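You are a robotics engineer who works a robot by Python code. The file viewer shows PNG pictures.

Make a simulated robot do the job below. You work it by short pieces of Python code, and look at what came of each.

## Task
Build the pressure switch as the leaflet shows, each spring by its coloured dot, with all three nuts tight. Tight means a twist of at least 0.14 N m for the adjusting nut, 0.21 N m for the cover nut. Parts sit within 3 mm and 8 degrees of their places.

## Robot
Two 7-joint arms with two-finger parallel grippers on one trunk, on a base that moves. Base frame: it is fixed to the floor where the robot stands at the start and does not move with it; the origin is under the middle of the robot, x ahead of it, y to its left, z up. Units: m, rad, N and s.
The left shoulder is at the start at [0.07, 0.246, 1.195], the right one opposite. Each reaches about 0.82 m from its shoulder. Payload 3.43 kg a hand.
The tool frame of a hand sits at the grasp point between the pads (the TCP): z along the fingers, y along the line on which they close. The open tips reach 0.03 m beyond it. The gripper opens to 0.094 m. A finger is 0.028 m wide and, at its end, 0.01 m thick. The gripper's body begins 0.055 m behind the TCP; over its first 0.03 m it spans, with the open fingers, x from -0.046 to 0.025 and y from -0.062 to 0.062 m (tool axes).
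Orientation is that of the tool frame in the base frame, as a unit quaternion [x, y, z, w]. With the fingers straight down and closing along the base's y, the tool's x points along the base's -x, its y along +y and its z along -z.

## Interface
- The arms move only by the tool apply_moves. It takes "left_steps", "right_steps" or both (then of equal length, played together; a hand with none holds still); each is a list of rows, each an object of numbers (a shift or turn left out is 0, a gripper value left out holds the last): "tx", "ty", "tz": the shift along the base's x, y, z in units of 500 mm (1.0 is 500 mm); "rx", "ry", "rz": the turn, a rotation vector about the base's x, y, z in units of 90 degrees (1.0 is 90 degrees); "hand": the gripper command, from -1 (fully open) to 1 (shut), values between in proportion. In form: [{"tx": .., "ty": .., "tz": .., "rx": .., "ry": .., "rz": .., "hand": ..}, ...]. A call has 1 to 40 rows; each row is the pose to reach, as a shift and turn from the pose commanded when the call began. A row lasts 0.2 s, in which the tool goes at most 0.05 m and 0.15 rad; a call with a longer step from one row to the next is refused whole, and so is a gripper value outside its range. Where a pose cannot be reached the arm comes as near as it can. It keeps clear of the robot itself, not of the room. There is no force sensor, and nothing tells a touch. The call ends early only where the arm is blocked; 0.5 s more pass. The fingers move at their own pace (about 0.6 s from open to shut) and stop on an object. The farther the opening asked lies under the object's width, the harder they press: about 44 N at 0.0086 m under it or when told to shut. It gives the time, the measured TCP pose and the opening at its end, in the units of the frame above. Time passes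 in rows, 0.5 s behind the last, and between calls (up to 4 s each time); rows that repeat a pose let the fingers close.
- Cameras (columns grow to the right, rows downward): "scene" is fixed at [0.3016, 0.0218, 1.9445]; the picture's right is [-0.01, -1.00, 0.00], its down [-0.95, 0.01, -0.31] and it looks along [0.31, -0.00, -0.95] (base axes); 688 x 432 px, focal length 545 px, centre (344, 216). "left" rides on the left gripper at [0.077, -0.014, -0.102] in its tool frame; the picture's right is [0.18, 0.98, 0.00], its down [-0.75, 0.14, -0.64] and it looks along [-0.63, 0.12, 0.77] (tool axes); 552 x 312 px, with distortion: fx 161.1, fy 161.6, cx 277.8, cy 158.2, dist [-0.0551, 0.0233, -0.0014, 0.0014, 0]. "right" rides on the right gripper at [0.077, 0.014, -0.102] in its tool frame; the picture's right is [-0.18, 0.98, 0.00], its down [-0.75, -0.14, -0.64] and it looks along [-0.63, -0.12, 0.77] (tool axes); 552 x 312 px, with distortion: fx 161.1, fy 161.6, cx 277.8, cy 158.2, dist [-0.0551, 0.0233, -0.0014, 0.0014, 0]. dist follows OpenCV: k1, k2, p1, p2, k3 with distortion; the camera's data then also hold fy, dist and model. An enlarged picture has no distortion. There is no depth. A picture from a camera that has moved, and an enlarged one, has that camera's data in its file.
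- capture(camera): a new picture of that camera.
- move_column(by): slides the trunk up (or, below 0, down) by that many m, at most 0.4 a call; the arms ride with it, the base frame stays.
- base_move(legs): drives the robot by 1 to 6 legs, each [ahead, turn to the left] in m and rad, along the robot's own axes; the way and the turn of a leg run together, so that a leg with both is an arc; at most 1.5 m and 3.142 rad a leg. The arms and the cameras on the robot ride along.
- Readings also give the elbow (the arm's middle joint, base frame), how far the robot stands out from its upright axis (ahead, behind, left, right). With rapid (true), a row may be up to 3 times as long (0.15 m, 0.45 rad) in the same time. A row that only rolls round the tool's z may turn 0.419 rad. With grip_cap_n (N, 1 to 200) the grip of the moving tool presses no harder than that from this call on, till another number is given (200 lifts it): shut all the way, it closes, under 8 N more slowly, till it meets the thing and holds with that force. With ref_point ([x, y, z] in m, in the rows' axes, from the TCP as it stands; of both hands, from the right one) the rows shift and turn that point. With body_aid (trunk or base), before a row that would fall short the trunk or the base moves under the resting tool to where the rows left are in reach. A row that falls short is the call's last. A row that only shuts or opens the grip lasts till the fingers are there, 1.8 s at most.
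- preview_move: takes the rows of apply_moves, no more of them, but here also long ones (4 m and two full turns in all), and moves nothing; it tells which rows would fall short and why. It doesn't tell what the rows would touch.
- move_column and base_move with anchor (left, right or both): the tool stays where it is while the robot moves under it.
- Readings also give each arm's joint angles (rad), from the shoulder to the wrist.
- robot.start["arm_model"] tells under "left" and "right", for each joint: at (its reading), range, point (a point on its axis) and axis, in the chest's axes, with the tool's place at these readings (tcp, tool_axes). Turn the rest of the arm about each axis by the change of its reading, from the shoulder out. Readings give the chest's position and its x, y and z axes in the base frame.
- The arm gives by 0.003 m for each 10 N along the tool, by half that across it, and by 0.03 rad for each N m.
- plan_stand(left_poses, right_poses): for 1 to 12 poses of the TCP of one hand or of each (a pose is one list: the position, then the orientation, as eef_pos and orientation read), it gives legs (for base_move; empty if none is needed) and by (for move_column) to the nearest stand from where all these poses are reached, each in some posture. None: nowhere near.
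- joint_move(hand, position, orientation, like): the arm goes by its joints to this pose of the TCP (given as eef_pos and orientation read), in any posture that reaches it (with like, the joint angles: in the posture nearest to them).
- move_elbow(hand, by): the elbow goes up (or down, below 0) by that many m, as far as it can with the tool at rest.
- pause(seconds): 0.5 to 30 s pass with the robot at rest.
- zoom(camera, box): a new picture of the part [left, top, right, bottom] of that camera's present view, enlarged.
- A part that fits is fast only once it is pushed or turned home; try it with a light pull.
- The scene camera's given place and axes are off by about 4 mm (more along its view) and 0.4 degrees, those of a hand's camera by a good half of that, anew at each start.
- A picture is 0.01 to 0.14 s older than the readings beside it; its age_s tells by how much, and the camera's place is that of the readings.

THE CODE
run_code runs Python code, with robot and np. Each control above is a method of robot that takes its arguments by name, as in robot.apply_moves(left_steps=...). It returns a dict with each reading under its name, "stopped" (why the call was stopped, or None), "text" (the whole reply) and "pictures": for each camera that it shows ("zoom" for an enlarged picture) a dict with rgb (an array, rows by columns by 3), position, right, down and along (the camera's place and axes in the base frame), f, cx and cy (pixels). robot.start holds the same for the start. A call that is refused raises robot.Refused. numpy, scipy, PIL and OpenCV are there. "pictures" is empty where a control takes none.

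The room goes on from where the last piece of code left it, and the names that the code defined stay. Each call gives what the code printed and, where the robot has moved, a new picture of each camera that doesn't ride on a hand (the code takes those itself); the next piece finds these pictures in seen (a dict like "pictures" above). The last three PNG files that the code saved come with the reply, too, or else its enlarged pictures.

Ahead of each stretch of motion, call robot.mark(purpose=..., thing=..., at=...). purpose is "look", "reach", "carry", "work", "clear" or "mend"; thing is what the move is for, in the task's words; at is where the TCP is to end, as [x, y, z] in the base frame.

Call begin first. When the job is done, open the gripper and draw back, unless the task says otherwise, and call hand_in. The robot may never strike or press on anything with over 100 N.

Request:
begin()

```text
The code runs in /workdir/runs/start0.
time: 0.0
left_eef_pos: [0.341, 0.113, 1.1379]
left_orientation: [0.0, 1.0, 0.0, 0.0]
left_opening: 0.094
left_joint angles: [2.512, 0.74, 1.105, 2.234, 1.742, 1.648, -2.374]
left_elbow: [0.2146, 0.4213, 1.375]
right_eef_pos: [0.3734, -0.2003, 1.2124]
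right_orientation: [0.0, 1.0, 0.001, 0.0]
right_opening: 0.0942
right_joint angles: [2.864, 0.843, 0.799, 2.075, -0.173, -1.876, 1.491]
right_elbow: [0.1485, -0.4478, 1.3908]
trunk travel left (down, up): [-0.775, 0.065]
robot x, y, heading: [-0.0006, 0.0023, 0.003]
stands out: [0.428, 0.272, 0.495, 0.526]
chest position: [0.0006, 0.0007, 1.1944]
chest axes: [[1.0, 0.0, -0.0001], [0.0, 1.0, 0.0], [0.0001, 0.0, 1.0]]
at 0 s; pictures: scene
```

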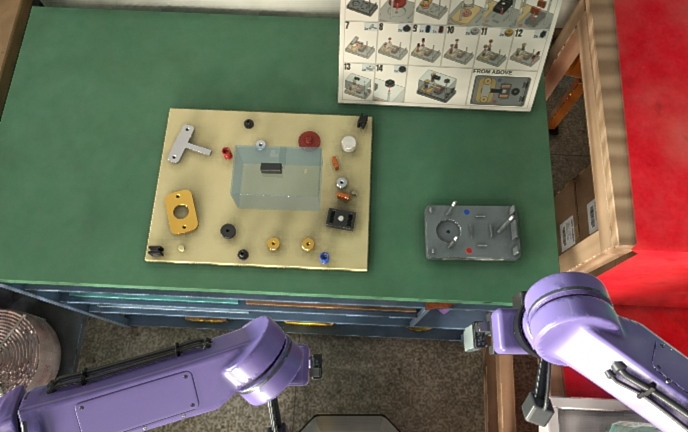

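```python
print({k:v for k,v in robot.start.items() if k not in('pictures',)})
from PIL import Image
import cv2
def sv(p,name):
    Image.fromarray(p['rgb']).save(name)
def zm(cam,box,name=None):
    r=robot.zoom(camera=cam,box=box); p=r['pictures']['zoom']
    if name: sv(p,name)
    return p
def cap(cam,name=None):
    r=robot.capture(camera=cam); p=r['pictures'][cam]
    if name: sv(p,name)
    return p
p=zm('scene',[330,0,560,120],'a.png')
print(p['rgb'].shape,{k:v for k,v in p.items() if k!='rgb'})
cap('left','l.png');cap('right','r.png')
```

```text
{'stopped': None, 'text': 'time: 0.0\nleft_eef_pos: [0.341, 0.113, 1.1379]\nleft_orientation: [0.0, 1.0, 0.0, 0.0]\nleft_opening: 0.094\nleft_joint angles: [2.512, 0.74, 1.105, 2.234, 1.742, 1.648, -2.374]\nleft_elbow: [0.2146, 0.4213, 1.375]\nright_eef_pos: [0.3734, -0.2003, 1.2124]\nright_orientation: [0.0, 1.0, 0.001, 0.0]\nright_opening: 0.0942\nright_joint angles: [2.864, 0.843, 0.799, 2.075, -0.173, -1.876, 1.491]\nright_elbow: [0.1485, -0.4478, 1.3908]\ntrunk travel left (down, up): [-0.775, 0.065]\nrobot x, y, heading: [-0.0006, 0.0023, 0.003]\nstands out: [0.428, 0.272, 0.495, 0.526]\nchest position: [0.0006, 0.0007, 1.1944]\nchest axes: [[1.0, 0.0, -0.0001], [0.0, 1.0, 0.0], [0.0001, 0.0, 1.0]]', 'time': 0.0, 'left_eef_pos': [0.341, 0.113, 1.1379], 'left_orientation': [0.0, 1.0, 0.0, 0.0], 'left_opening': 0.094, 'left_joint angles': [2.512, 0.74, 1.105, 2.234, 1.742, 1.648, -2.374], 'left_elbow': [0.2146, 0.4213, 1.375], 'right_eef_pos': [0.3734, -0.2003, 1.2124], 'right_orientation': [0.0, 1.0, 0.001, 0.0], 'right_opening': 0.0942, 'right_joint angles': [2.864, 0.843, 0.799, 2.075, -0.173, -1.876, 1.491], 'right_elbow': [0.1485, -0.4478, 1.3908], 'trunk travel left (down, up)': [-0.775, 0.065], 'robot x, y,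 heading': [-0.0006, 0.0023, 0.003], 'stands out': [0.428, 0.272, 0.495, 0.526], 'chest position': [0.0006, 0.0007, 1.1944], 'chest axes': [[1.0, 0.0, -0.0001], [0.0, 1.0, 0.0], [0.0001, 0.0, 1.0]], 'arm_model': {'left': {'at': [2.51101, 0.73967, 1.10427, 2.23385, 1.74184, 1.64707, -2.37417], 'range': [[-1.15192, 2.96706], [-0.40143, 2.56563], [-2.56563, 2.56563], [0.03491, 2.51327], [-2.86234, 2.86234], [-2.86234, 2.86234], [-3.00197, 3.00197]], 'point': [[0.0699, 0.1771, 0.0001], [0.0699, 0.2463, 0.0001], [0.1077, 0.3049, 0.0519], [0.2173, 0.4219, 0.1794], [0.2725, 0.3256, 0.1767], [0.3402, 0.1129, 0.1328], [0.3402, 0.1129, 0.0778]], 'axis': [[0.0, -1.0, 0.0], [-0.8077, 0.0, 0.5896], [-0.4355, -0.674, -0.5967], [0.5427, 0.3322, -0.7714], [-0.298, 0.9349, 0.193], [0.601, 0.6233, 0.5002], [-0.0001, 0.0, 1.0]], 'slides': [False, False, False, False, False, False, False], 'tcp': [0.3403, 0.1129, -0.0572], 'tool_axes': [[-1.0, -0.0002, -0.0001], [-0.0002, 1.0, 0.0], [0.0001, 0.0, -1.0]]}, 'right': {'at': [2.86496, 0.84369, 0.79954, 2.07432, -0.17296, -1.87553, 1.48981], 'range': [[-1.15192, 2.96706], [-0.40143, 2.56563], [-2.56563, 2.56563], [0.03491, 2.51327], [-2.86234, 2.86234], [-2.86234, 2.86234], [-3.00197, 3.00197]], 'point': [[0.0699, -0.177, 0.0001], [0.0699, -0.2462, 0.0001], [0.0856, -0.3111, 0.0556], [0.1467, -0.4484, 0.1949], [0.2303, -0.3777, 0.2136], [0.373, -0.2008, 0.2082], [0.3731, -0.2007, 0.1532]], 'axis': [[0.0, -1.0, 0.0], [0.962, 0.0, -0.273], [0.1815, -0.747, 0.6395], [-0.5477, 0.4633, 0.6967], [0.6278, 0.778, -0.0239], [0.8636, -0.0694, -0.4993], [0.001, 0.0008, -1.0]], 'slides': [False, False, False, False, False, False, False], 'tcp': [0.3732, -0.2006, 0.0182], 'tool_axes': [[-1.0, -0.0003, -0.001], [-0.0003, 1.0, 0.0008], [0.001, 0.0008, -1.0]]}}}
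(432, 688, 3) {'position': array([0.3016, 0.0218, 1.9445]), 'right': array([-0.0063, -1.    ,  0.    ]), 'down': array([-0.9496,  0.006 , -0.3134]), 'along': array([ 0.3134, -0.002 , -0.9496]), 'f': 1629.3, 'cx': 41.9, 'cy': 646.1, 'age_s': 0.052}
at 0 s; pictures: a.png, l.png, r.png
```

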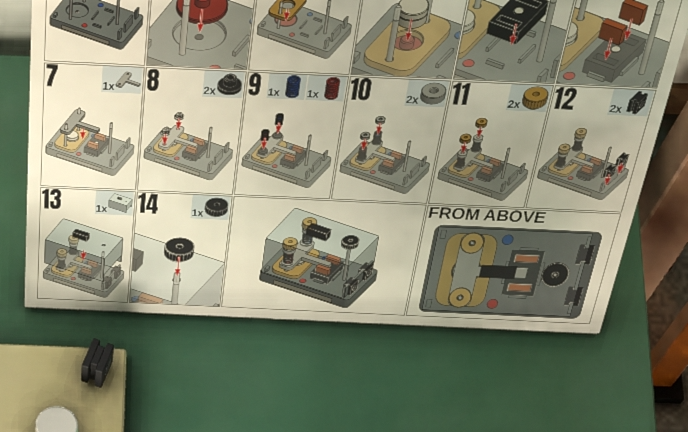

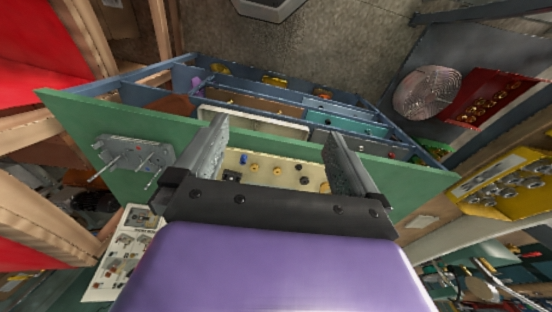

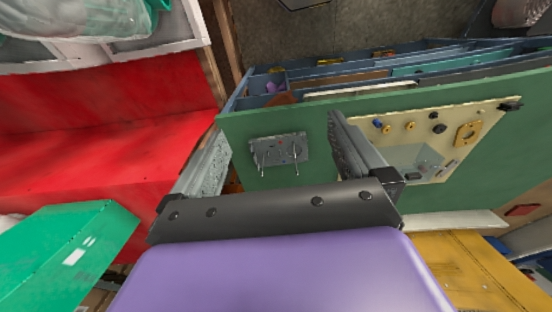

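```python
zm('scene',[335,0,450,72],'a.png');zm('scene',[440,0,555,72],'b.png');zm('scene',[335,50,450,122],'c.png')
```

```text
at 0 s; pictures: a.png, b.png, c.png
```

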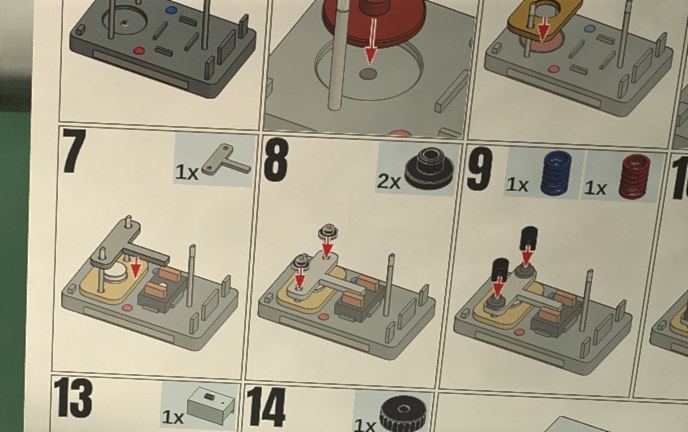

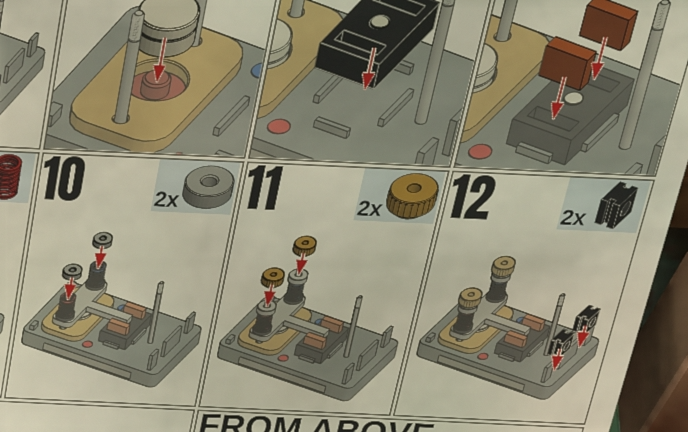

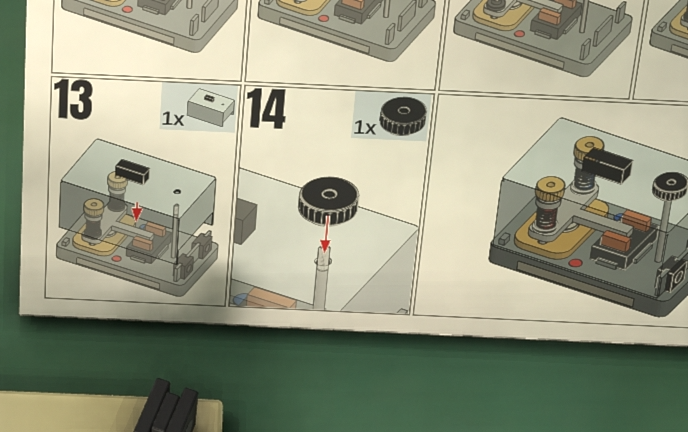

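```python
zm('scene',[430,50,545,122],'a.png');zm('scene',[415,195,535,270],'b.png');zm('left',[70,195,190,310],'c.png')
```

```text
at 0 s; pictures: a.png, b.png, c.png
```

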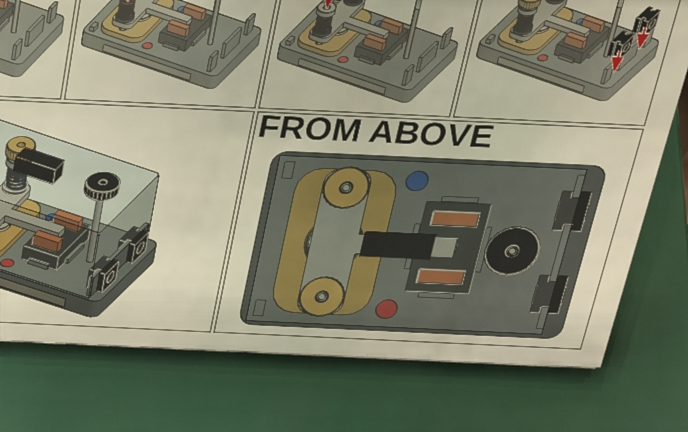

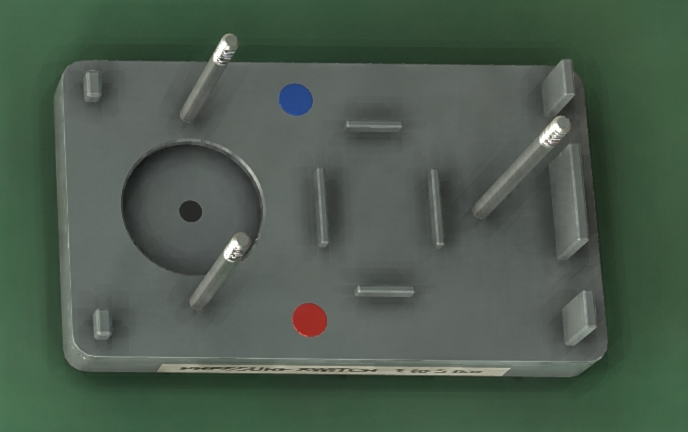

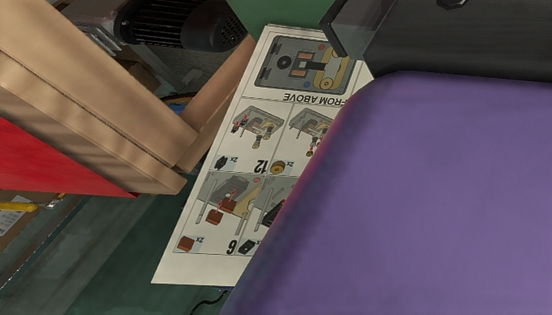

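```python
zm('scene',[135,100,385,275],'a.png');zm('scene',[265,105,380,190],'b.png');zm('scene',[265,185,380,270],'c.png')
```

```text
at 0 s; pictures: a.png, b.png, c.png
```

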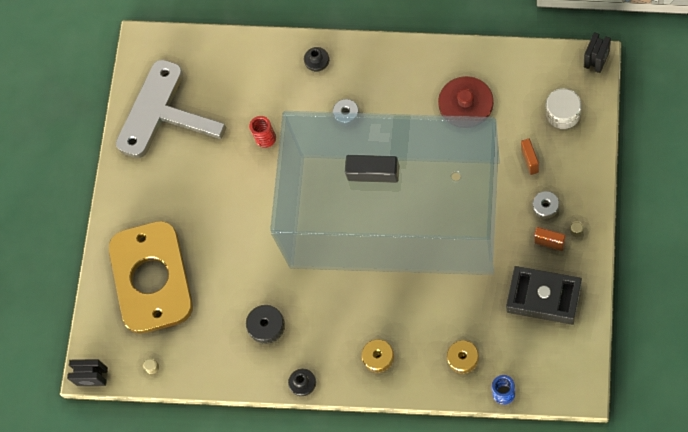

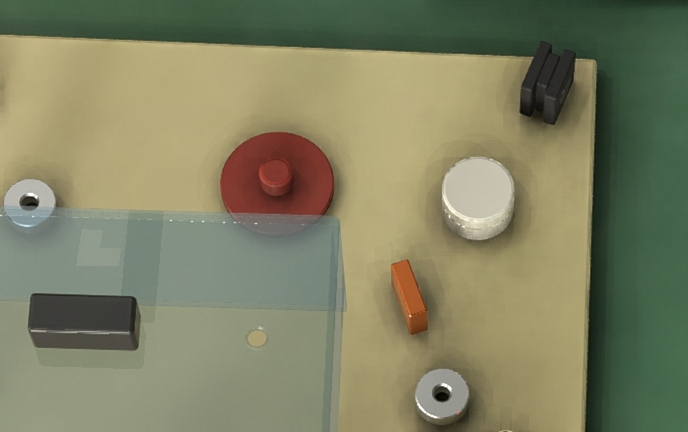

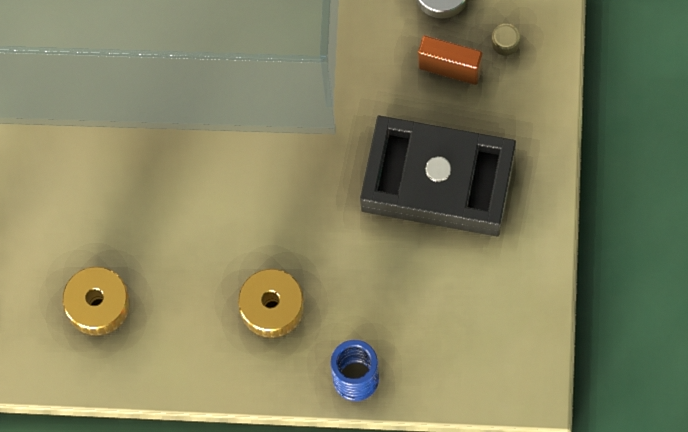

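```python
zm('scene',[155,105,275,185],'a.png');zm('scene',[140,180,265,270],'b.png');zm('scene',[220,135,335,215],'c.png')
```

```text
at 0 s; pictures: a.png, b.png, c.png
```

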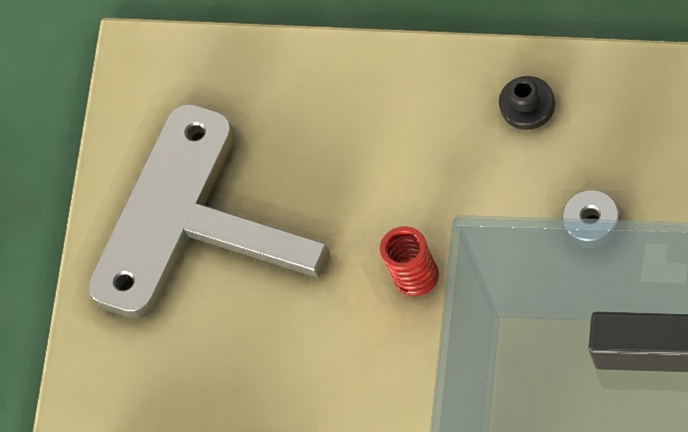

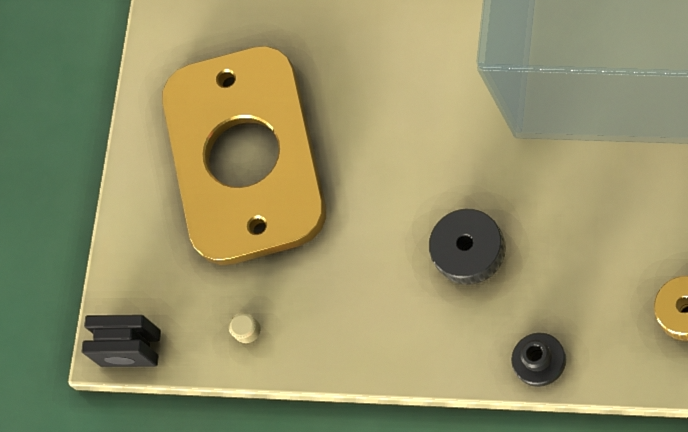

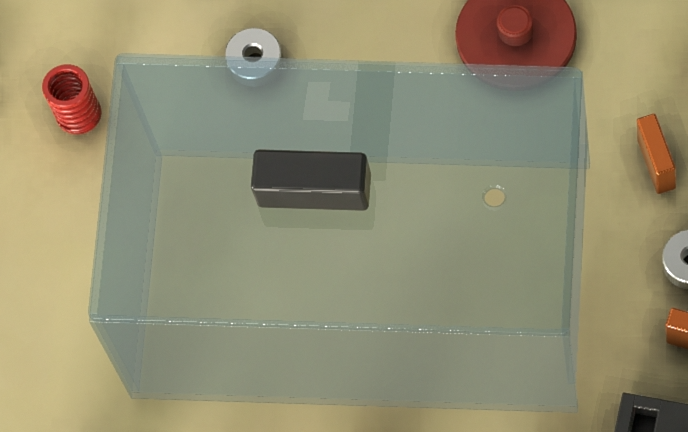

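```python
zm('right',[235,120,327,185],'a.png');zm('right',[355,90,525,195],'b.png');zm('left',[80,125,185,195],'c.png')
```

```text
at 0 s; pictures: a.png, b.png, c.png
```

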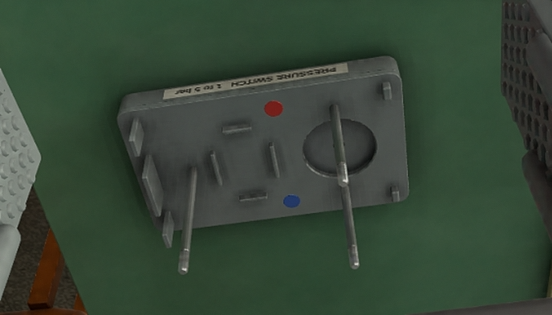

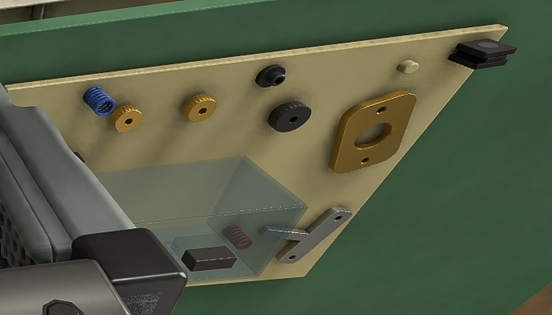

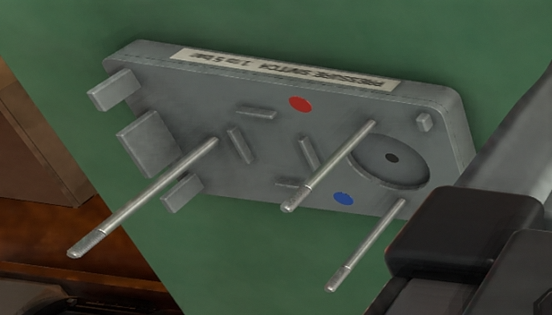

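```python
import numpy as np, json, pickle
from scipy.spatial.transform import Rotation as Rot
from scipy.optimize import least_squares
np.set_printoptions(precision=4,suppress=True,linewidth=160)
def ray(p,u,v):
    f=p['f']; fy=p.get('fy',f)
    x=(u-p['cx'])/f; y=(v-p['cy'])/fy
    if p.get('dist') is not None:
        K=np.array([[f,0,p['cx']],[0,fy,p['cy']],[0,0,1.]])
        x,y=cv2.undistortPointsIter(np.array([[[u,v]]],float),K,np.array(p['dist'],float),None,None,(3,100,1e-9))[0,0]
    d=np.array(p['along'])+x*np.array(p['right'])+y*np.array(p['down'])
    return np.array(p['position'],float),d/np.linalg.norm(d)
def onz(p,u,v,z):
    o,d=ray(p,u,v); return o+d*(z-o[2])/d[2]
def tri(obs):
    A=np.zeros((3,3));b=np.zeros(3);R=[]
    for p,u,v in obs:
        o,d=ray(p,u,v);M=np.eye(3)-np.outer(d,d);A+=M;b+=M@o;R.append((o,M))
    X=np.linalg.solve(A,b)
    return X,np.array([np.linalg.norm(M@(X-o)) for o,M in R])
def proj(p,X):
    X=np.atleast_2d(X)-np.array(p['position'])
    z=X@np.array(p['along']);x=X@np.array(p['right'])/z;y=X@np.array(p['down'])/z
    if p.get('dist') is not None:
        k1,k2,p1,p2,k3=p['dist'];r2=x*x+y*y;s=1+k1*r2+k2*r2**2+k3*r2**3
        x,y=x*s+2*p1*x*y+p2*(r2+2*x*x),y*s+p1*(r2+2*y*y)+2*p2*x*y
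    return np.stack([p['cx']+p['f']*x,p['cy']+p.get('fy',p['f'])*y],-1)
Sb=zm('scene',[415,195,535,270]);Rb=zm('right',[235,120,327,185]);Lb=zm('left',[80,125,185,195])
for p in (Sb,Rb,Lb): print({k:v for k,v in p.items() if k!='rgb'},p['rgb'].shape)
pts={'red':[(310,320),(273,108),(300,104)],'blue':[(296,99),(291,201),(343,198)],
'sRtop':[(241,240),(344,182),(286,208)],'sBtop':[(230,40),(355,266),(330,290)],'sCtop':[(563,123),(183,271),(73,253)],
'sRbot':[(196,304),(335,106),(371,124)],'sCbot':[(479,214),(194,169),(214,142)]}
for k,v in pts.items():
    print(k,*tri([(Sb,*v[0]),(Rb,*v[1]),(Lb,*v[2])]), tri([(Rb,*v[1]),(Lb,*v[2])])[0])
r=robot.capture(camera='right');print({k:v for k,v in r['pictures']['right'].items() if k!='rgb'}); print(r.keys())
```

```text
{'position': array([0.3016, 0.0218, 1.9445]), 'right': array([-0.0063, -1.    ,  0.    ]), 'down': array([-0.9496,  0.006 , -0.3134]), 'along': array([ 0.3134, -0.002 , -0.9496]), 'f': 3122.7, 'cx': -407.1, 'cy': 121.4, 'age_s': 0.052} (432, 688, 3)
{'position': array([ 0.2952, -0.1857,  1.3145]), 'right': array([0.1837, 0.983 , 0.0018]), 'down': array([ 0.7526, -0.1419,  0.643 ]), 'along': array([ 0.6323, -0.1167, -0.7659]), 'f': 776.2, 'cx': 260.6, 'cy': 184.5, 'age_s': 0.045} (315, 552, 3)
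{'position': array([0.2641, 0.099 , 1.2391]), 'right': array([-0.1841,  0.9829, -0.0002]), 'down': array([0.7537, 0.1413, 0.6418]), 'along': array([ 0.6309,  0.118 , -0.7669]), 'f': 701.5, 'cx': 927.2, 'cy': 148.1, 'age_s': 0.028} (315, 552, 3)
red [ 0.576  -0.2273  0.8991] [0.0031 0.002  0.0038] [ 0.5816 -0.2295  0.8942]
blue [ 0.6561 -0.2285  0.8995] [0.0028 0.0021 0.0034] [ 0.6631 -0.2309  0.8942]
sRtop [ 0.5828 -0.1889  0.9741] [0.0027 0.0016 0.0032] [ 0.5877 -0.1901  0.9707]
sBtop [ 0.6514 -0.1898  0.9748] [0.0028 0.0019 0.0036] [ 0.6583 -0.1913  0.9706]
sCtop [ 0.6158 -0.2904  0.994 ] [0.003  0.0018 0.0034] [ 0.6226 -0.2936  0.9898]
sRbot [ 0.5811 -0.1877  0.9017] [0.0029 0.0022 0.0043] [ 0.5863 -0.1892  0.8973]
sCbot [ 0.6133 -0.288   0.9027] [0.0037 0.0024 0.0049] [ 0.6211 -0.2919  0.8963]
{'position': array([ 0.2952, -0.1857,  1.3145]), 'right': array([0.1837, 0.983 , 0.0018]), 'down': array([ 0.7526, -0.1419,  0.643 ]), 'along': array([ 0.6323, -0.1167, -0.7659]), 'f': 161.1, 'cx': 277.8, 'cy': 158.2, 'fy': 161.6, 'dist': array([-0.0551,  0.0233, -0.0014,  0.0014,  0.    ]), 'model': 'radial', 'age_s': 0.045}
dict_keys(['stopped', 'text', 'taken', 'pictures'])
at 0 s; pictures: 020_zoom.png, 021_zoom.png, 022_zoom.png
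```

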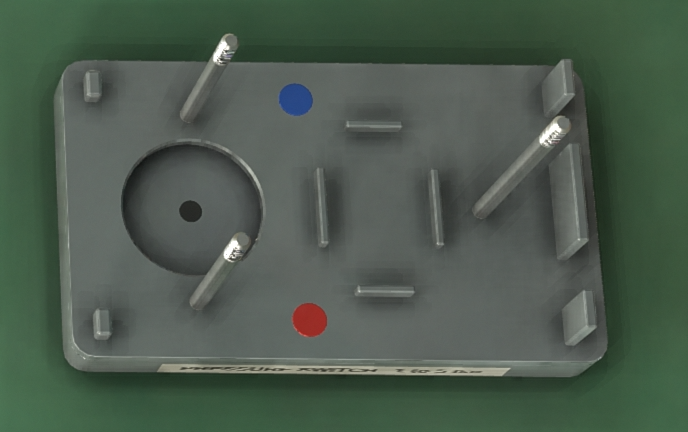

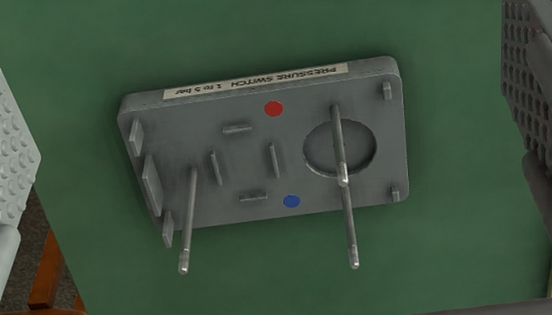

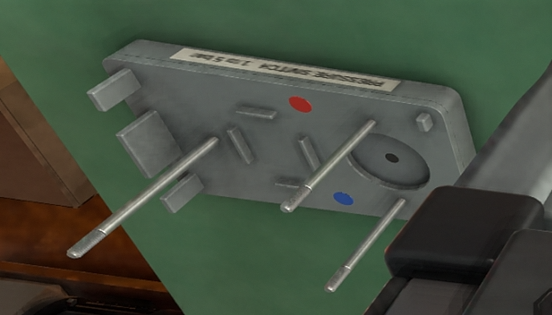

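```python
Lt=zm('left',[215,135,335,203],'a.png');Rt1=zm('right',[362,95,454,150],'b.png');Rt2=zm('right',[435,90,527,145],'c.png')
```

```text
at 0 s; pictures: a.png, b.png, c.png
```

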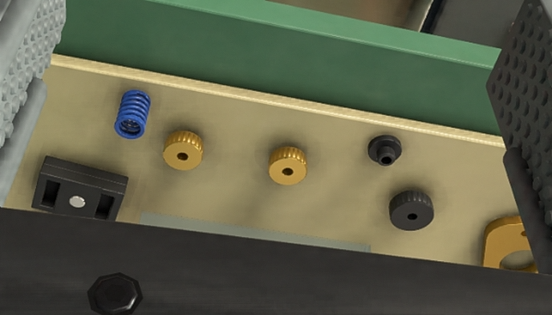

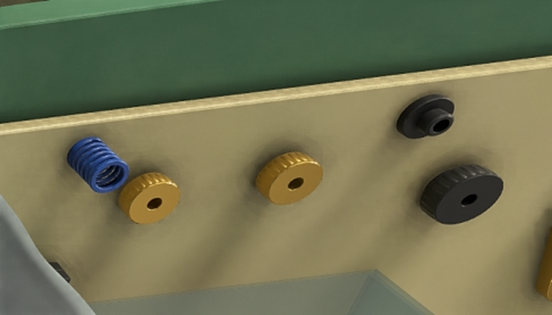

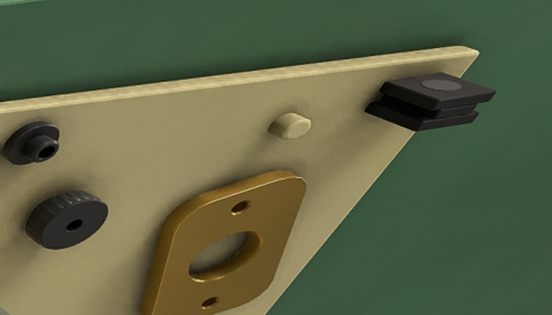

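```python
S1=zm('scene',[265,185,380,270]);S2=zm('scene',[140,180,265,270]);S3=zm('scene',[265,105,380,190]);S4=zm('scene',[155,105,275,185]);S5=zm('scene',[220,135,335,215])
T={'nutA':[(S1,271,299),(Lt,182,156),(Rt1,154,203)],'nutB':[(S1,95,297),(Lt,288,171),(Rt1,296,184)],
'blue':[(S1,354,361),(Lt,129,127),(Rt1,109,177)],'seat1':[(S2,535,353),(Lt,387,159),(Rt1,440,124)],'cnut':[(S2,464,242),(Lt,411,214),(Rt1,469,199)],
'block':[(S1,438,169),(Lt,77,201)],'fl_h1':[(S2,257,225),(Rt2,240,207)],'fl_h2':[(S2,226,78),(Rt2,209,302)],'peg':[(S2,243,326),(Rt2,298,127)],'traycorner':[(S2,69,381),(Rt2,478,52)]}
for k,v in T.items():
    print(k,*tri(v), tri(v[1:])[0] if len(v)>2 else '')
```

```text
nutA [0.5886 0.0904 0.905 ] [0.0015 0.0017 0.0015] [0.5913 0.0909 0.9028]
nutB [0.5897 0.1587 0.9052] [0.0015 0.0012 0.0013] [0.592  0.1593 0.9034]
blue [0.5613 0.0577 0.915 ] [0.0016 0.0016 0.0014] [0.5639 0.0581 0.9128]
seat1 [0.5701 0.2196 0.9021] [0.0014 0.0015 0.0013] [0.571  0.2194 0.9016]
cnut [0.617  0.2505 0.9037] [0.0018 0.0015 0.0004] [0.6159 0.2484 0.9053]
block [0.6385 0.0266 0.9105] [0.0009 0.0009] 
fl_h1 [0.6276 0.3412 0.8949] [0.0008 0.0008] 
fl_h2 [0.6935 0.3602 0.8948] [0.0007 0.0007] 
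peg [0.5835 0.3437 0.8944] [0.0003 0.0003] 
traycorner [0.5628 0.4168 0.885 ] [0.0003 0.0003]
at 0 s; pictures: 029_zoom.png, 030_zoom.png, 031_zoom.png
```

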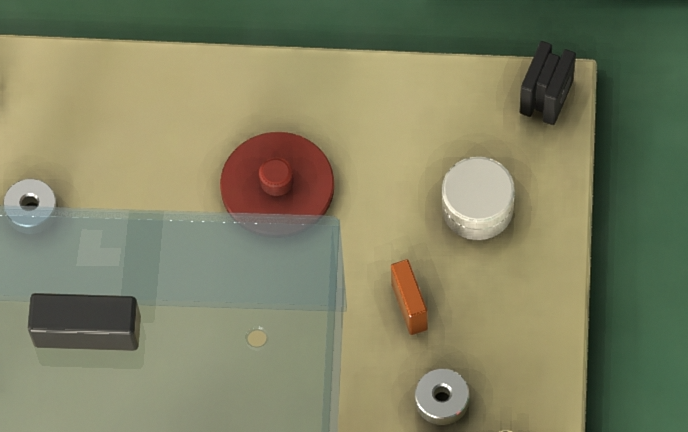

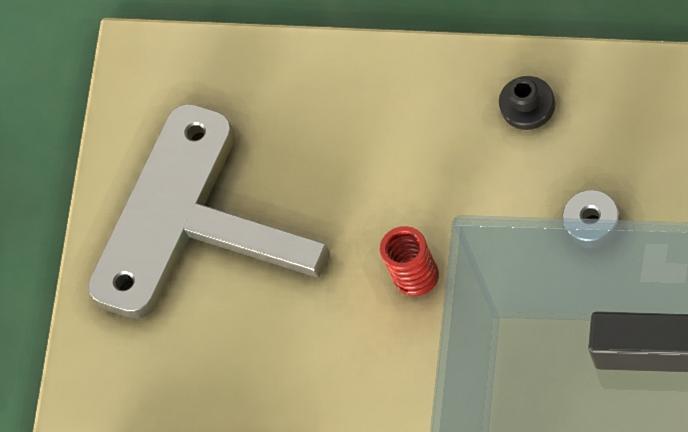

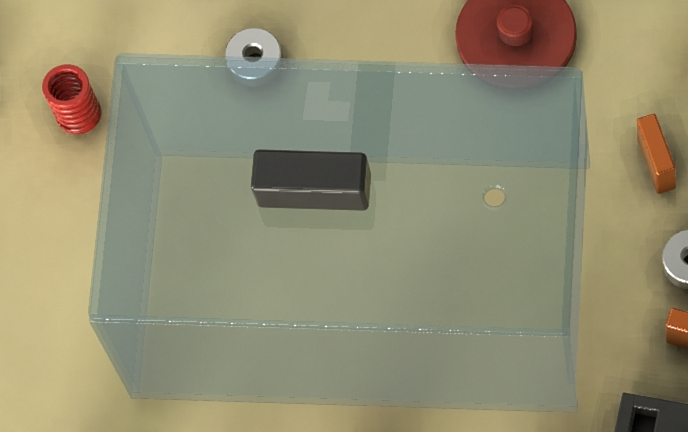

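```python
C={'dia_boss':(S3,275,173,.902),'dia_c':(S3,277,182,.892),'piston':(S3,478,188,.912),'gromA':(S3,550,75,.91),'con1':(S3,408,290,.905),'wash1':(S3,442,393,.897),
'wash2':(S4,591,214,.897),'seat2':(S4,522,90,.902),'red':(S4,403,246,.915),'lev_h1':(S4,195,131,.897),'lev_h2':(S4,124,281,.897),'lev_tip':(S4,320,256,.897),
'con2':(S1,451,53,.905),'peg2':(S1,506,36,.895),'gromB':(S2,116,335,.91),'knob':(S5,308,170,.99),'covhole':(S5,494,196,.97),
'cov_fl':(S5,117,55,.97),'cov_fr':(S5,582,68,.97),'cov_nl':(S5,90,320,.97),'cov_nr':(S5,568,335,.97),'cov_nlb':(S5,133,398,.887),'cov_nrb':(S5,577,411,.887),'cov_flb':(S5,158,153,.887)}
for k,(p,u,v,z) in C.items(): print(k,onz(p,u,v,z))
for k,(u,v) in {'c1':(62,62),'c2':(585,62),'c3':(606,360),'c4':(72,354),'rec':(192,207),'ribL':(321,205),'ribR':(436,205),'ribF':(374,124),'ribN':(385,289),'sB':(186,119),'sR':(196,304),'sC':(479,214)}.items(): print(k,onz(Sb,u,v,.899))
S0=cap('scene')
for k,(u,v) in {'leafBL':(338,103),'leafBR':(531,110),'tabNL':(0,280),'tabNR':(560,305),'tabFR':(540,30)}.items(): print(k,onz(S0,u,v,.88))
```

```text
dia_boss [0.8174 0.0927 0.902 ]
dia_c [0.8182 0.0925 0.892 ]
piston [0.8052 0.0084 0.912 ]
gromA [ 0.858  -0.0222  0.91  ]
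con1 [0.7628 0.0374 0.905 ]
wash1 [0.7206 0.0237 0.897 ]
wash2 [0.8075 0.1948 0.897 ]
seat2 [0.8593 0.2236 0.902 ]
red [0.7857 0.2635 0.915 ]
lev_h1 [0.8447 0.3531 0.897 ]
lev_h2 [0.78   0.3753 0.897 ]
lev_tip [0.7901 0.2998 0.897 ]
con2 [0.6888 0.0203 0.905 ]
peg2 [ 0.6997 -0.0021  0.895 ]
gromB [0.5756 0.3905 0.91  ]
knob [0.7167 0.1584 0.99  ]
covhole [0.7149 0.0942 0.97  ]
cov_fl [0.7714 0.2325 0.97  ]
cov_fr [0.7651 0.0629 0.97  ]
cov_nl [0.6683 0.2362 0.97  ]
cov_nr [0.6616 0.0672 0.97  ]
cov_nlb [0.6678 0.2363 0.887 ]
cov_nrb [0.6615 0.0674 0.887 ]
cov_flb [0.7691 0.232  0.887 ]
c1 [ 0.6678 -0.147   0.899 ]
c2 [ 0.6666 -0.3325  0.899 ]
c3 [ 0.558  -0.3283  0.899 ]
c4 [ 0.5613 -0.1447  0.899 ]
rec [ 0.6138 -0.1895  0.899 ]
ribL [ 0.6143 -0.2347  0.899 ]
ribR [ 0.614  -0.2749  0.899 ]
ribF [ 0.644  -0.2557  0.899 ]
ribN [ 0.5838 -0.2544  0.899 ]
sB [ 0.6462 -0.1896  0.899 ]
sR [ 0.5788 -0.1886  0.899 ]
sC [ 0.6107 -0.2896  0.899 ]
leafBL [0.9159 0.0312 0.88  ]
leafBR [ 0.8958 -0.3933  0.88  ]
tabNL [0.5237 0.7019 0.88  ]
tabNR [ 0.4673 -0.4011  0.88  ]
tabFR [ 1.1043 -0.4379  0.88  ]
at 0 s; pictures: none, as the robot has not moved
```

```python
a=zm('scene',[150,260,520,432],'a.png'); b=zm('left',[150,0,420,160],'b.png'); c=zm('right',[220,0,500,140],'c.png')
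print(onz(S0,350,415,.3),onz(S0,350,415,.2))
print([m for m in dir(robot) if not m.startswith('_')])
```

```text
[0.2497 0.0051 0.3   ] [0.2465 0.0041 0.2   ]
['Refused', 'start']
at 0 s; pictures: a.png, b.png, c.png
```

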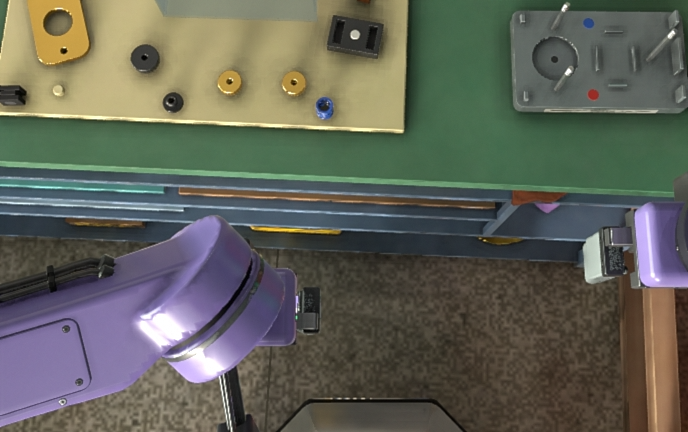

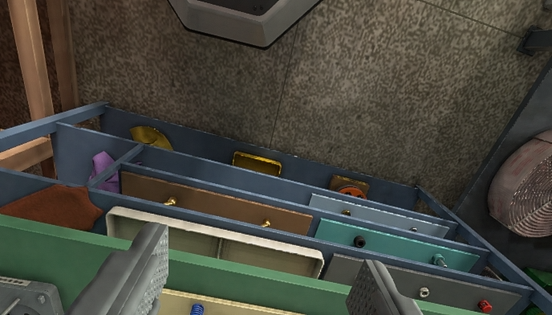

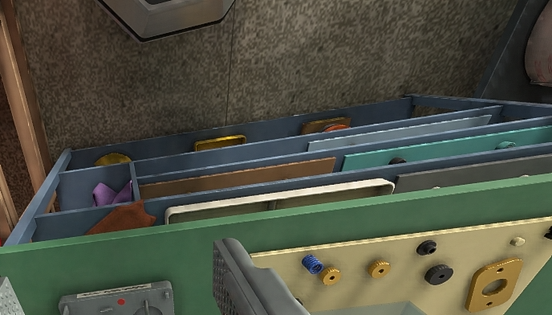

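```python
print(onz(a,580,260,0),onz(a,0,238,0),onz(b,107,104,0),onz(b,420,187,0),onz(c,68,151,0),onz(c,412,96,0))
print('corner',tri([(b,107,104),(c,68,151)]),tri([(b,420,187),(c,412,96)]))
print('knob',tri([(b,359,243),(c,398,161)]))
print('basefront',tri([(b,267,45),(c,222,17),(a,430,401)]),tri([(b,188,29),(c,113,38),(a,430,401)]))
AM=robot.start['arm_model']
def fk(side,q,full=False):
    m=AM[side];Rm=np.eye(3);t=np.zeros(3);P=[];Ax=[]
    for i in range(7):
        ax=np.array(m['axis'][i]);ax=ax/np.linalg.norm(ax);pt=np.array(m['point'][i])
        P.append(Rm@pt+t);Ax.append(Rm@ax)
        Ri=Rot.from_rotvec(ax*(q[i]-m['at'][i])).as_matrix()
        t=Rm@(pt-Ri@pt)+t;Rm=Rm@Ri
    p=Rm@np.array(m['tcp'])+t;Rt=Rm@np.array(m['tool_axes']).T
    return (p,Rt,np.array(P),np.array(Ax)) if full else (p,Rt)
for s in('left','right'):
    print(fk(s,AM[s]['at'],True))
    m=AM[s]
    # common points
    def inter(ids):
        A=np.zeros((3,3));bb=np.zeros(3)
        for i in ids:
            d=np.array(m['axis'][i]);d/=np.linalg.norm(d);M=np.eye(3)-np.outer(d,d);A+=M;bb+=M@np.array(m['point'][i])
        return np.linalg.solve(A,bb)
    print(inter([0,1,2]),inter([2,3]),inter([3,4]),inter([4,5,6]))
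```

```text
[ 0.4859 -0.3919  0.    ] [0.5337 0.7034 0.    ] [ 0.4915 -0.3902  0.    ] [0.5491 0.7804 0.    ] [ 0.4893 -0.4     0.    ] [0.5454 0.7841 0.    ]
corner (array([ 0.497 , -0.4063, -0.0401]), array([0.0018, 0.0018])) (array([0.5419, 0.7658, 0.0257]), array([0.0014, 0.0014]))
knob (array([0.5617, 0.3896, 0.5633]), array([0.0065, 0.0065]))
basefront (array([0.2593, 0.0105, 0.6306]), array([0.0934, 0.0219, 0.0728])) (array([ 0.2322, -0.1497, -0.1604]), array([0.0212, 0.0348, 0.0365]))
(array([ 0.3403,  0.1129, -0.0572]), array([[-1.    , -0.0002,  0.0001],
       [-0.0002,  1.    ,  0.    ],
       [-0.0001,  0.    , -1.    ]]), array([[0.0699, 0.1771, 0.0001],
       [0.0699, 0.2463, 0.0001],
       [0.1077, 0.3049, 0.0519],
       [0.2173, 0.4219, 0.1794],
       [0.2725, 0.3256, 0.1767],
       [0.3402, 0.1129, 0.1328],
       [0.3402, 0.1129, 0.0778]]), array([[ 0.    , -1.    ,  0.    ],
       [-0.8077,  0.    ,  0.5896],
       [-0.4355, -0.674 , -0.5967],
       [ 0.5427,  0.3322, -0.7714],
       [-0.298 ,  0.9349,  0.193 ],
       [ 0.601 ,  0.6233,  0.5002],
       [-0.0001,  0.    ,  1.    ]]))
[0.0699 0.2463 0.0001] [0.2066 0.4317 0.1761] [0.229  0.4238 0.1884] [0.3402 0.1129 0.1328]
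(array([ 0.3732, -0.2006,  0.0182]), array([[-1.    , -0.0003,  0.001 ],
       [-0.0003,  1.    ,  0.0008],
       [-0.001 ,  0.0008, -1.    ]]), array([[ 0.0699, -0.177 ,  0.0001],
       [ 0.0699, -0.2462,  0.0001],
       [ 0.0856, -0.3111,  0.0556],
       [ 0.1467, -0.4484,  0.1949],
       [ 0.2303, -0.3777,  0.2136],
       [ 0.373 , -0.2008,  0.2082],
       [ 0.3731, -0.2007,  0.1532]]), array([[ 0.    , -1.    ,  0.    ],
       [ 0.962 ,  0.    , -0.273 ],
       [ 0.1815, -0.747 ,  0.6395],
       [-0.5477,  0.4633,  0.6967],
       [ 0.6278,  0.778 , -0.0239],
       [ 0.8636, -0.0694, -0.4993],
       [ 0.001 ,  0.0008, -1.    ]]))
[ 0.0699 -0.2462  0.0001] [ 0.1345 -0.4555  0.1901] [ 0.1549 -0.4547  0.2055] [ 0.3731 -0.2008  0.2082]
at 0 s; pictures: none, as the robot has not moved
```

```python
q=np.array(AM['left']['at']);sh=np.array([0.0699,0.2463,0])
for e in (0.035,0.3,0.5,0.7,1.0,2.0,2.3,2.4,2.513):
    q2=q.copy();q2[3]=e;print(e,np.linalg.norm(fk('left',q2,True)[2][5]-sh))
tg={'dia':(.82,.093),'piston':(.807,.008),'gromA':(.86,-.022),'seat2':(.861,.224),'lever':(.815,.364),'flange':(.66,.35),'gromB':(.578,.39),'seat1':(.571,.22),'nutB':(.592,.159),'nutA':(.591,.091),'blue':(.564,.058),'slotF':(.647,-.325),'slotN':(.59,-.325),'sC':(.62,-.293),'sB':(.655,-.19)}
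best=[]
for d in np.arange(.1,.185,.01):
  for h in np.radians(np.arange(0,-50,-2.)):
    x=d*np.sinc(h/np.pi); y=d*(1-np.cos(h))/h if h else 0
    s=np.array([x+.07*np.cos(h)-.246*np.sin(h),y+.07*np.sin(h)+.246*np.cos(h)])
    D={k:np.linalg.norm(np.array(v)-s) for k,v in tg.items()}
    best.append((max(max(D.values())-.60,.27-min(D.values())),d,np.degrees(h),x,y,min(D.values()),max(D.values())))
best.sort();print(np.array(best[:12]))
```

```text
0.035 0.6250244272815872
0.3 0.625968724727901
0.5 0.6194460982442266
0.7 0.6067672429543206
1.0 0.5765046905918862
2.0 0.3889118250173412
2.3 0.3117400391662982
2.4 0.28448281347288396
2.513 0.25293505814674366
[[ -0.0109   0.11   -32.       0.1044  -0.0299   0.2826   0.5891]
 [ -0.0104   0.12   -30.       0.1146  -0.0307   0.2804   0.5872]
 [ -0.0083   0.1    -34.       0.0942  -0.0288   0.285    0.5917]
 [ -0.008    0.1    -36.       0.0935  -0.0304   0.278    0.5847]
 [ -0.007    0.13   -28.       0.1249  -0.0311   0.277    0.5896]
 [ -0.0052   0.11   -34.       0.1037  -0.0317   0.2752   0.5818]
 [ -0.0034   0.11   -30.       0.105   -0.0281   0.2903   0.5966]
 [ -0.0028   0.12   -28.       0.1153  -0.0287   0.2858   0.5972]
 [ -0.0027   0.12   -32.       0.1139  -0.0326   0.2727   0.5792]
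 [ -0.0019   0.14   -26.       0.1352  -0.0312   0.2719   0.5922]
 [ -0.0015   0.1    -38.       0.0928  -0.032    0.2715   0.578 ]
 [ -0.0011   0.1    -32.       0.0949  -0.0272   0.2924   0.5989]]
at 0 s; pictures: none, as the robot has not moved
```

```python
R0=np.array([[-1.,0,0],[0,1,0],[0,0,-1]])
def Rz(d): return Rot.from_euler('z',d,degrees=True).as_matrix()
def Ry_(d): return Rot.from_euler('y',d,degrees=True).as_matrix()
def Rx_(d): return Rot.from_euler('x',d,degrees=True).as_matrix()
def Rdown(psi): return Rz(psi)@R0
def ik(side,p,R,q0,chest,Rc,wrap7=True,elbow_z=None):
    pc=Rc.T@(np.array(p)-chest);Rt=Rc.T@R;q=np.array(q0,float)
    rg=np.array(AM[side]['range'])
    for it in range(200):
        pp,RR,P,Ax=fk(side,q,True)
        e=np.r_[pc-pp,Rot.from_matrix(Rt@RR.T).as_rotvec()*.3]
        J=np.vstack([np.cross(Ax,pp-P).T,Ax.T*.3])
        if elbow_z is not None:
            Je=np.cross(Ax,P[3]-P)[:,2].copy();Je[3:]=0
            J=np.vstack([J,.2*Je]);e=np.r_[e,.2*(elbow_z-P[3][2])]
        n=np.linalg.norm(e)
        if n<1e-5:break
        if n>.05:e*=.05/n
        q=q+J.T@np.linalg.solve(J@J.T+1e-5*np.eye(len(e)),e)
    return q,n,P[3]
chest=np.array([.1146,-.0307,1.1944]);Rc=Rz(-30)
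qa=np.array(AM['left']['at'])
qb,n,_=ik('left',[.341,.113,1.138],R0,[2.512,.74,1.105,2.234,-.3,-1.648,-0.5],np.array([0,0,1.1944]),np.eye(3),elbow_z=.18);print(qb,n)
poses={'dia':(.82,.093,.925,0),'rec':(.62,-.19,.93,0),'flange':(.66,.35,.92,16),'piston':(.807,.008,.93,0),'blockpick':(.64,.027,.93,-7),'blk+':(.62,-.255,.94,90),'blk-':(.62,-.255,.94,-90),'lever':(.803,.338,.92,-109),'seat1':(.571,.22,.92,0),'seat2':(.861,.224,.92,0),'nutB':(.592,.159,.925,0),'nutBhi':(.592,.159,1.06,0),'gromB':(.578,.39,.93,90),'gromA':(.86,-.022,.93,-10),'slotF':(.647,-.325,.94,0),'sChi':(.62,-.293,1.04,0),'cover':(.718,.158,1.01,-90),'coverhi':(.62,-.228,1.13,-90)}
for k,(x,y,z,psi) in poses.items():
    out=[]
    for q0 in(qa,qb):
        q,n,el=ik('left',[x,y,z],Rdown(psi),q0,chest,Rc,elbow_z=.08)
        out.append(np.round(q,2).tolist()+[round(n,3)])
    print(k,psi,*out)
```

```text
[ 2.5141  0.7383  1.1024  2.2308 -0.4064 -1.648   1.7544] 4.909924413508108e-07
dia 0 [2.12, 0.86, 0.41, 1.32, 1.84, 1.2, -2.87, np.float64(0.0)] [2.12, 0.86, 0.41, 1.32, -0.64, -1.2, 0.93, np.float64(0.0)]
rec 0 [1.94, 0.44, 0.89, 1.63, 1.57, 1.25, -1.97, np.float64(0.0)] [1.94, 0.44, 0.89, 1.63, -0.88, -1.25, 1.86, np.float64(0.0)]
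flange 16 [3.92, 1.1, -1.31, 1.86, 1.45, 1.22, -2.87, np.float64(0.0)] [3.92, 1.1, -1.31, 1.86, -1.02, -1.22, 0.95, np.float64(0.0)]
piston 0 [2.04, 0.72, 0.54, 1.3, 1.84, 1.22, -2.72, np.float64(0.0)] [2.04, 0.72, 0.54, 1.3, -0.63, -1.22, 1.1, np.float64(0.0)]
blockpick -7 [2.33, 1.1, 0.48, 2.08, 1.33, 1.27, -2.33, np.float64(0.0)] [2.33, 1.1, 0.48, 2.08, -1.11, -1.27, 1.53, np.float64(0.0)]
blk+ 90 [1.92, 0.21, 0.88, 1.38, 1.72, 1.27, -0.48, np.float64(0.0)] [1.92, 0.21, 0.89, 1.38, -0.71, -1.27, 3.37, np.float64(0.0)]
blk- -90 [1.92, 0.21, 0.89, 1.38, 1.72, 1.27, -3.62, np.float64(0.0)] [1.92, 0.21, 0.89, 1.38, -0.71, -1.27, 0.23, np.float64(0.0)]
lever -109 [2.53, 1.13, -0.19, 1.22, 1.99, 1.17, -5.32, np.float64(0.0)] [2.53, 1.13, -0.19, 1.22, -0.51, -1.17, -1.53, np.float64(0.0)]
seat1 0 [4.01, 1.06, -1.35, 2.36, 1.17, 1.25, -2.63, np.float64(0.0)] [4.01, 1.06, -1.35, 2.36, -1.28, -1.25, 1.2, np.float64(0.0)]
seat2 0 [2.1, 0.75, -0.06, 1.02, 2.47, 1.14, -3.42, np.float64(0.0)] [2.1, 0.75, -0.06, 1.02, -0.05, -1.15, 0.34, np.float64(0.0)]
nutB 0 [3.62, 1.21, -0.89, 2.33, 1.2, 1.27, -2.44, np.float64(0.0)] [3.62, 1.21, -0.89, 2.33, -1.24, -1.27, 1.4, np.float64(0.0)]
nutBhi 0 [4.03, 1.14, -0.81, 2.35, 1.3, 1.78, -2.73, np.float64(0.0)] [4.03, 1.14, -0.81, 2.35, -0.74, -1.78, 1.51, np.float64(0.0)]
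gromB 90 [4.23, 0.83, -1.6, 2.05, 1.34, 1.27, -1.7, np.float64(0.0)] [4.23, 0.83, -1.6, 2.05, -1.09, -1.27, 2.15, np.float64(0.0)]
gromA -10 [1.92, 0.22, -0.08, 0.88, 2.81, 1.22, -3.36, np.float64(0.002)] [1.92, 0.22, -0.08, 0.88, 0.34, -1.22, 0.46, np.float64(0.002)]
slotF 0 [1.96, -0.38, 0.15, 0.88, 2.8, 1.24, -2.55, np.float64(0.001)] [1.96, -0.38, 0.15, 0.88, 0.34, -1.24, 1.28, np.float64(0.001)]
sChi 0 [1.89, 0.19, 1.2, 1.22, 1.47, 1.68, -2.2, np.float64(0.0)] [1.89, 0.19, 1.2, 1.22, -0.66, -1.68, 1.96, np.float64(0.0)]
cover -90 [3.06, 1.27, -0.09, 1.87, 1.34, 1.58, -4.39, np.float64(0.0)] [3.06, 1.27, -0.09, 1.87, -0.86, -1.58, -0.31, np.float64(0.0)]
coverhi -90 [1.87, 0.45, 1.52, 1.43, 1.13, 2.08, -3.9, np.float64(0.0)] [1.87, 0.45, 1.52, 1.43, -0.61, -2.08, 0.65, np.float64(0.0)]
at 0 s; pictures: none, as the robot has not moved
```

```python
LOG=[]
def rd(r):
    global ST
    ST=r
    LOG.append({k:v for k,v in r.items() if k not in('pictures','text','arm_model')})
    return r
rd(robot.start)
V0={'L':cap('left'),'R':cap('right'),'S':S0}
robot.mark(purpose='reach',thing='diaphragm (red disc)',at=[0.82,0.093,0.93])
r=rd(robot.base_move(legs=[[0.12,-0.524]]));print(r['text'])
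V1={'L':cap('left','l.png'),'R':cap('right','r.png')}
```

```text
time: 2.6
left_eef_pos: [0.466, -0.1052, 1.1372]
left_orientation: [0.263, 0.965, 0.0, -0.001]
left_opening: 0.094
left_joint angles: [2.51, 0.738, 1.105, 2.234, 1.742, 1.646, -2.374]
left_elbow: [0.5178, 0.22, 1.3735]
right_eef_pos: [0.3356, -0.3918, 1.2145]
right_orientation: [0.262, 0.965, 0.001, 0.001]
right_opening: 0.0942
right_joint angles: [2.866, 0.843, 0.798, 2.075, -0.173, -1.874, 1.489]
right_elbow: [0.0145, -0.4906, 1.3882]
trunk travel left (down, up): [-0.775, 0.065]
robot x, y, heading: [0.1144, -0.0309, -0.53]
stands out: [0.428, 0.272, 0.496, 0.526]
chest position: [0.1151, -0.0305, 1.1952]
chest axes: [[0.8628, -0.5055, 0.0003], [0.5055, 0.8628, -0.0003], [-0.0001, 0.0004, 1.0]]
at 3 s; pictures: scene, l.png, r.png
```

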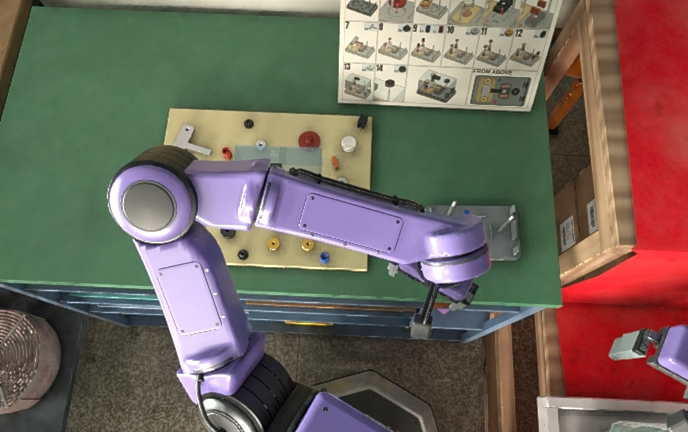

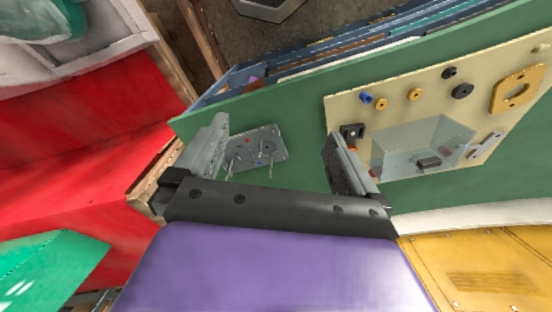

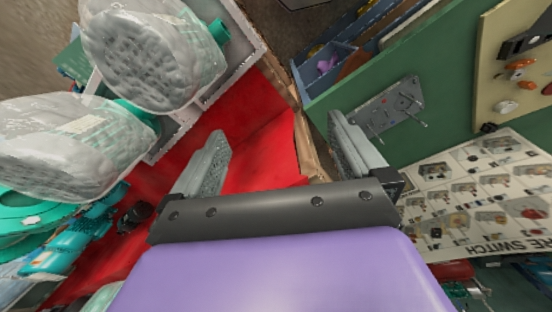

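```python
def rot180(p,name,s=1):
    im=Image.fromarray(p['rgb'][::-1,::-1]); im=im.resize((int(im.width*s),int(im.height*s)),Image.LANCZOS); im.save(name)
def rectify(cam,boxes,O,U,Vv,W,H,ppm):
    gu,gv=np.meshgrid(np.arange(int(W*ppm))/ppm,np.arange(int(H*ppm))/ppm)
    X=O+gu.reshape(-1,1)*U+gv.reshape(-1,1)*Vv
    out=np.zeros((*gu.shape,3),np.uint8)
    for bx in boxes:
        p=zm(cam,bx);uv=proj(p,X).reshape(*gu.shape,2).astype(np.float32)
        im=cv2.remap(p['rgb'],uv[...,0],uv[...,1],cv2.INTER_LINEAR)
        h,w=p['rgb'].shape[:2];m=(uv[...,0]>1)&(uv[...,0]<w-2)&(uv[...,1]>1)&(uv[...,1]<h-2)
        out[m]=im[m]
    return out
a=zm('right',[395,120,552,275]);rot180(a,'a.png',2)
b=zm('right',[480,185,552,260]);rot180(b,'b.png',2)
c=zm('right',[400,200,490,265]);rot180(c,'c.png',2)
```

```text
at 3 s; pictures: a.png, b.png, c.png
```

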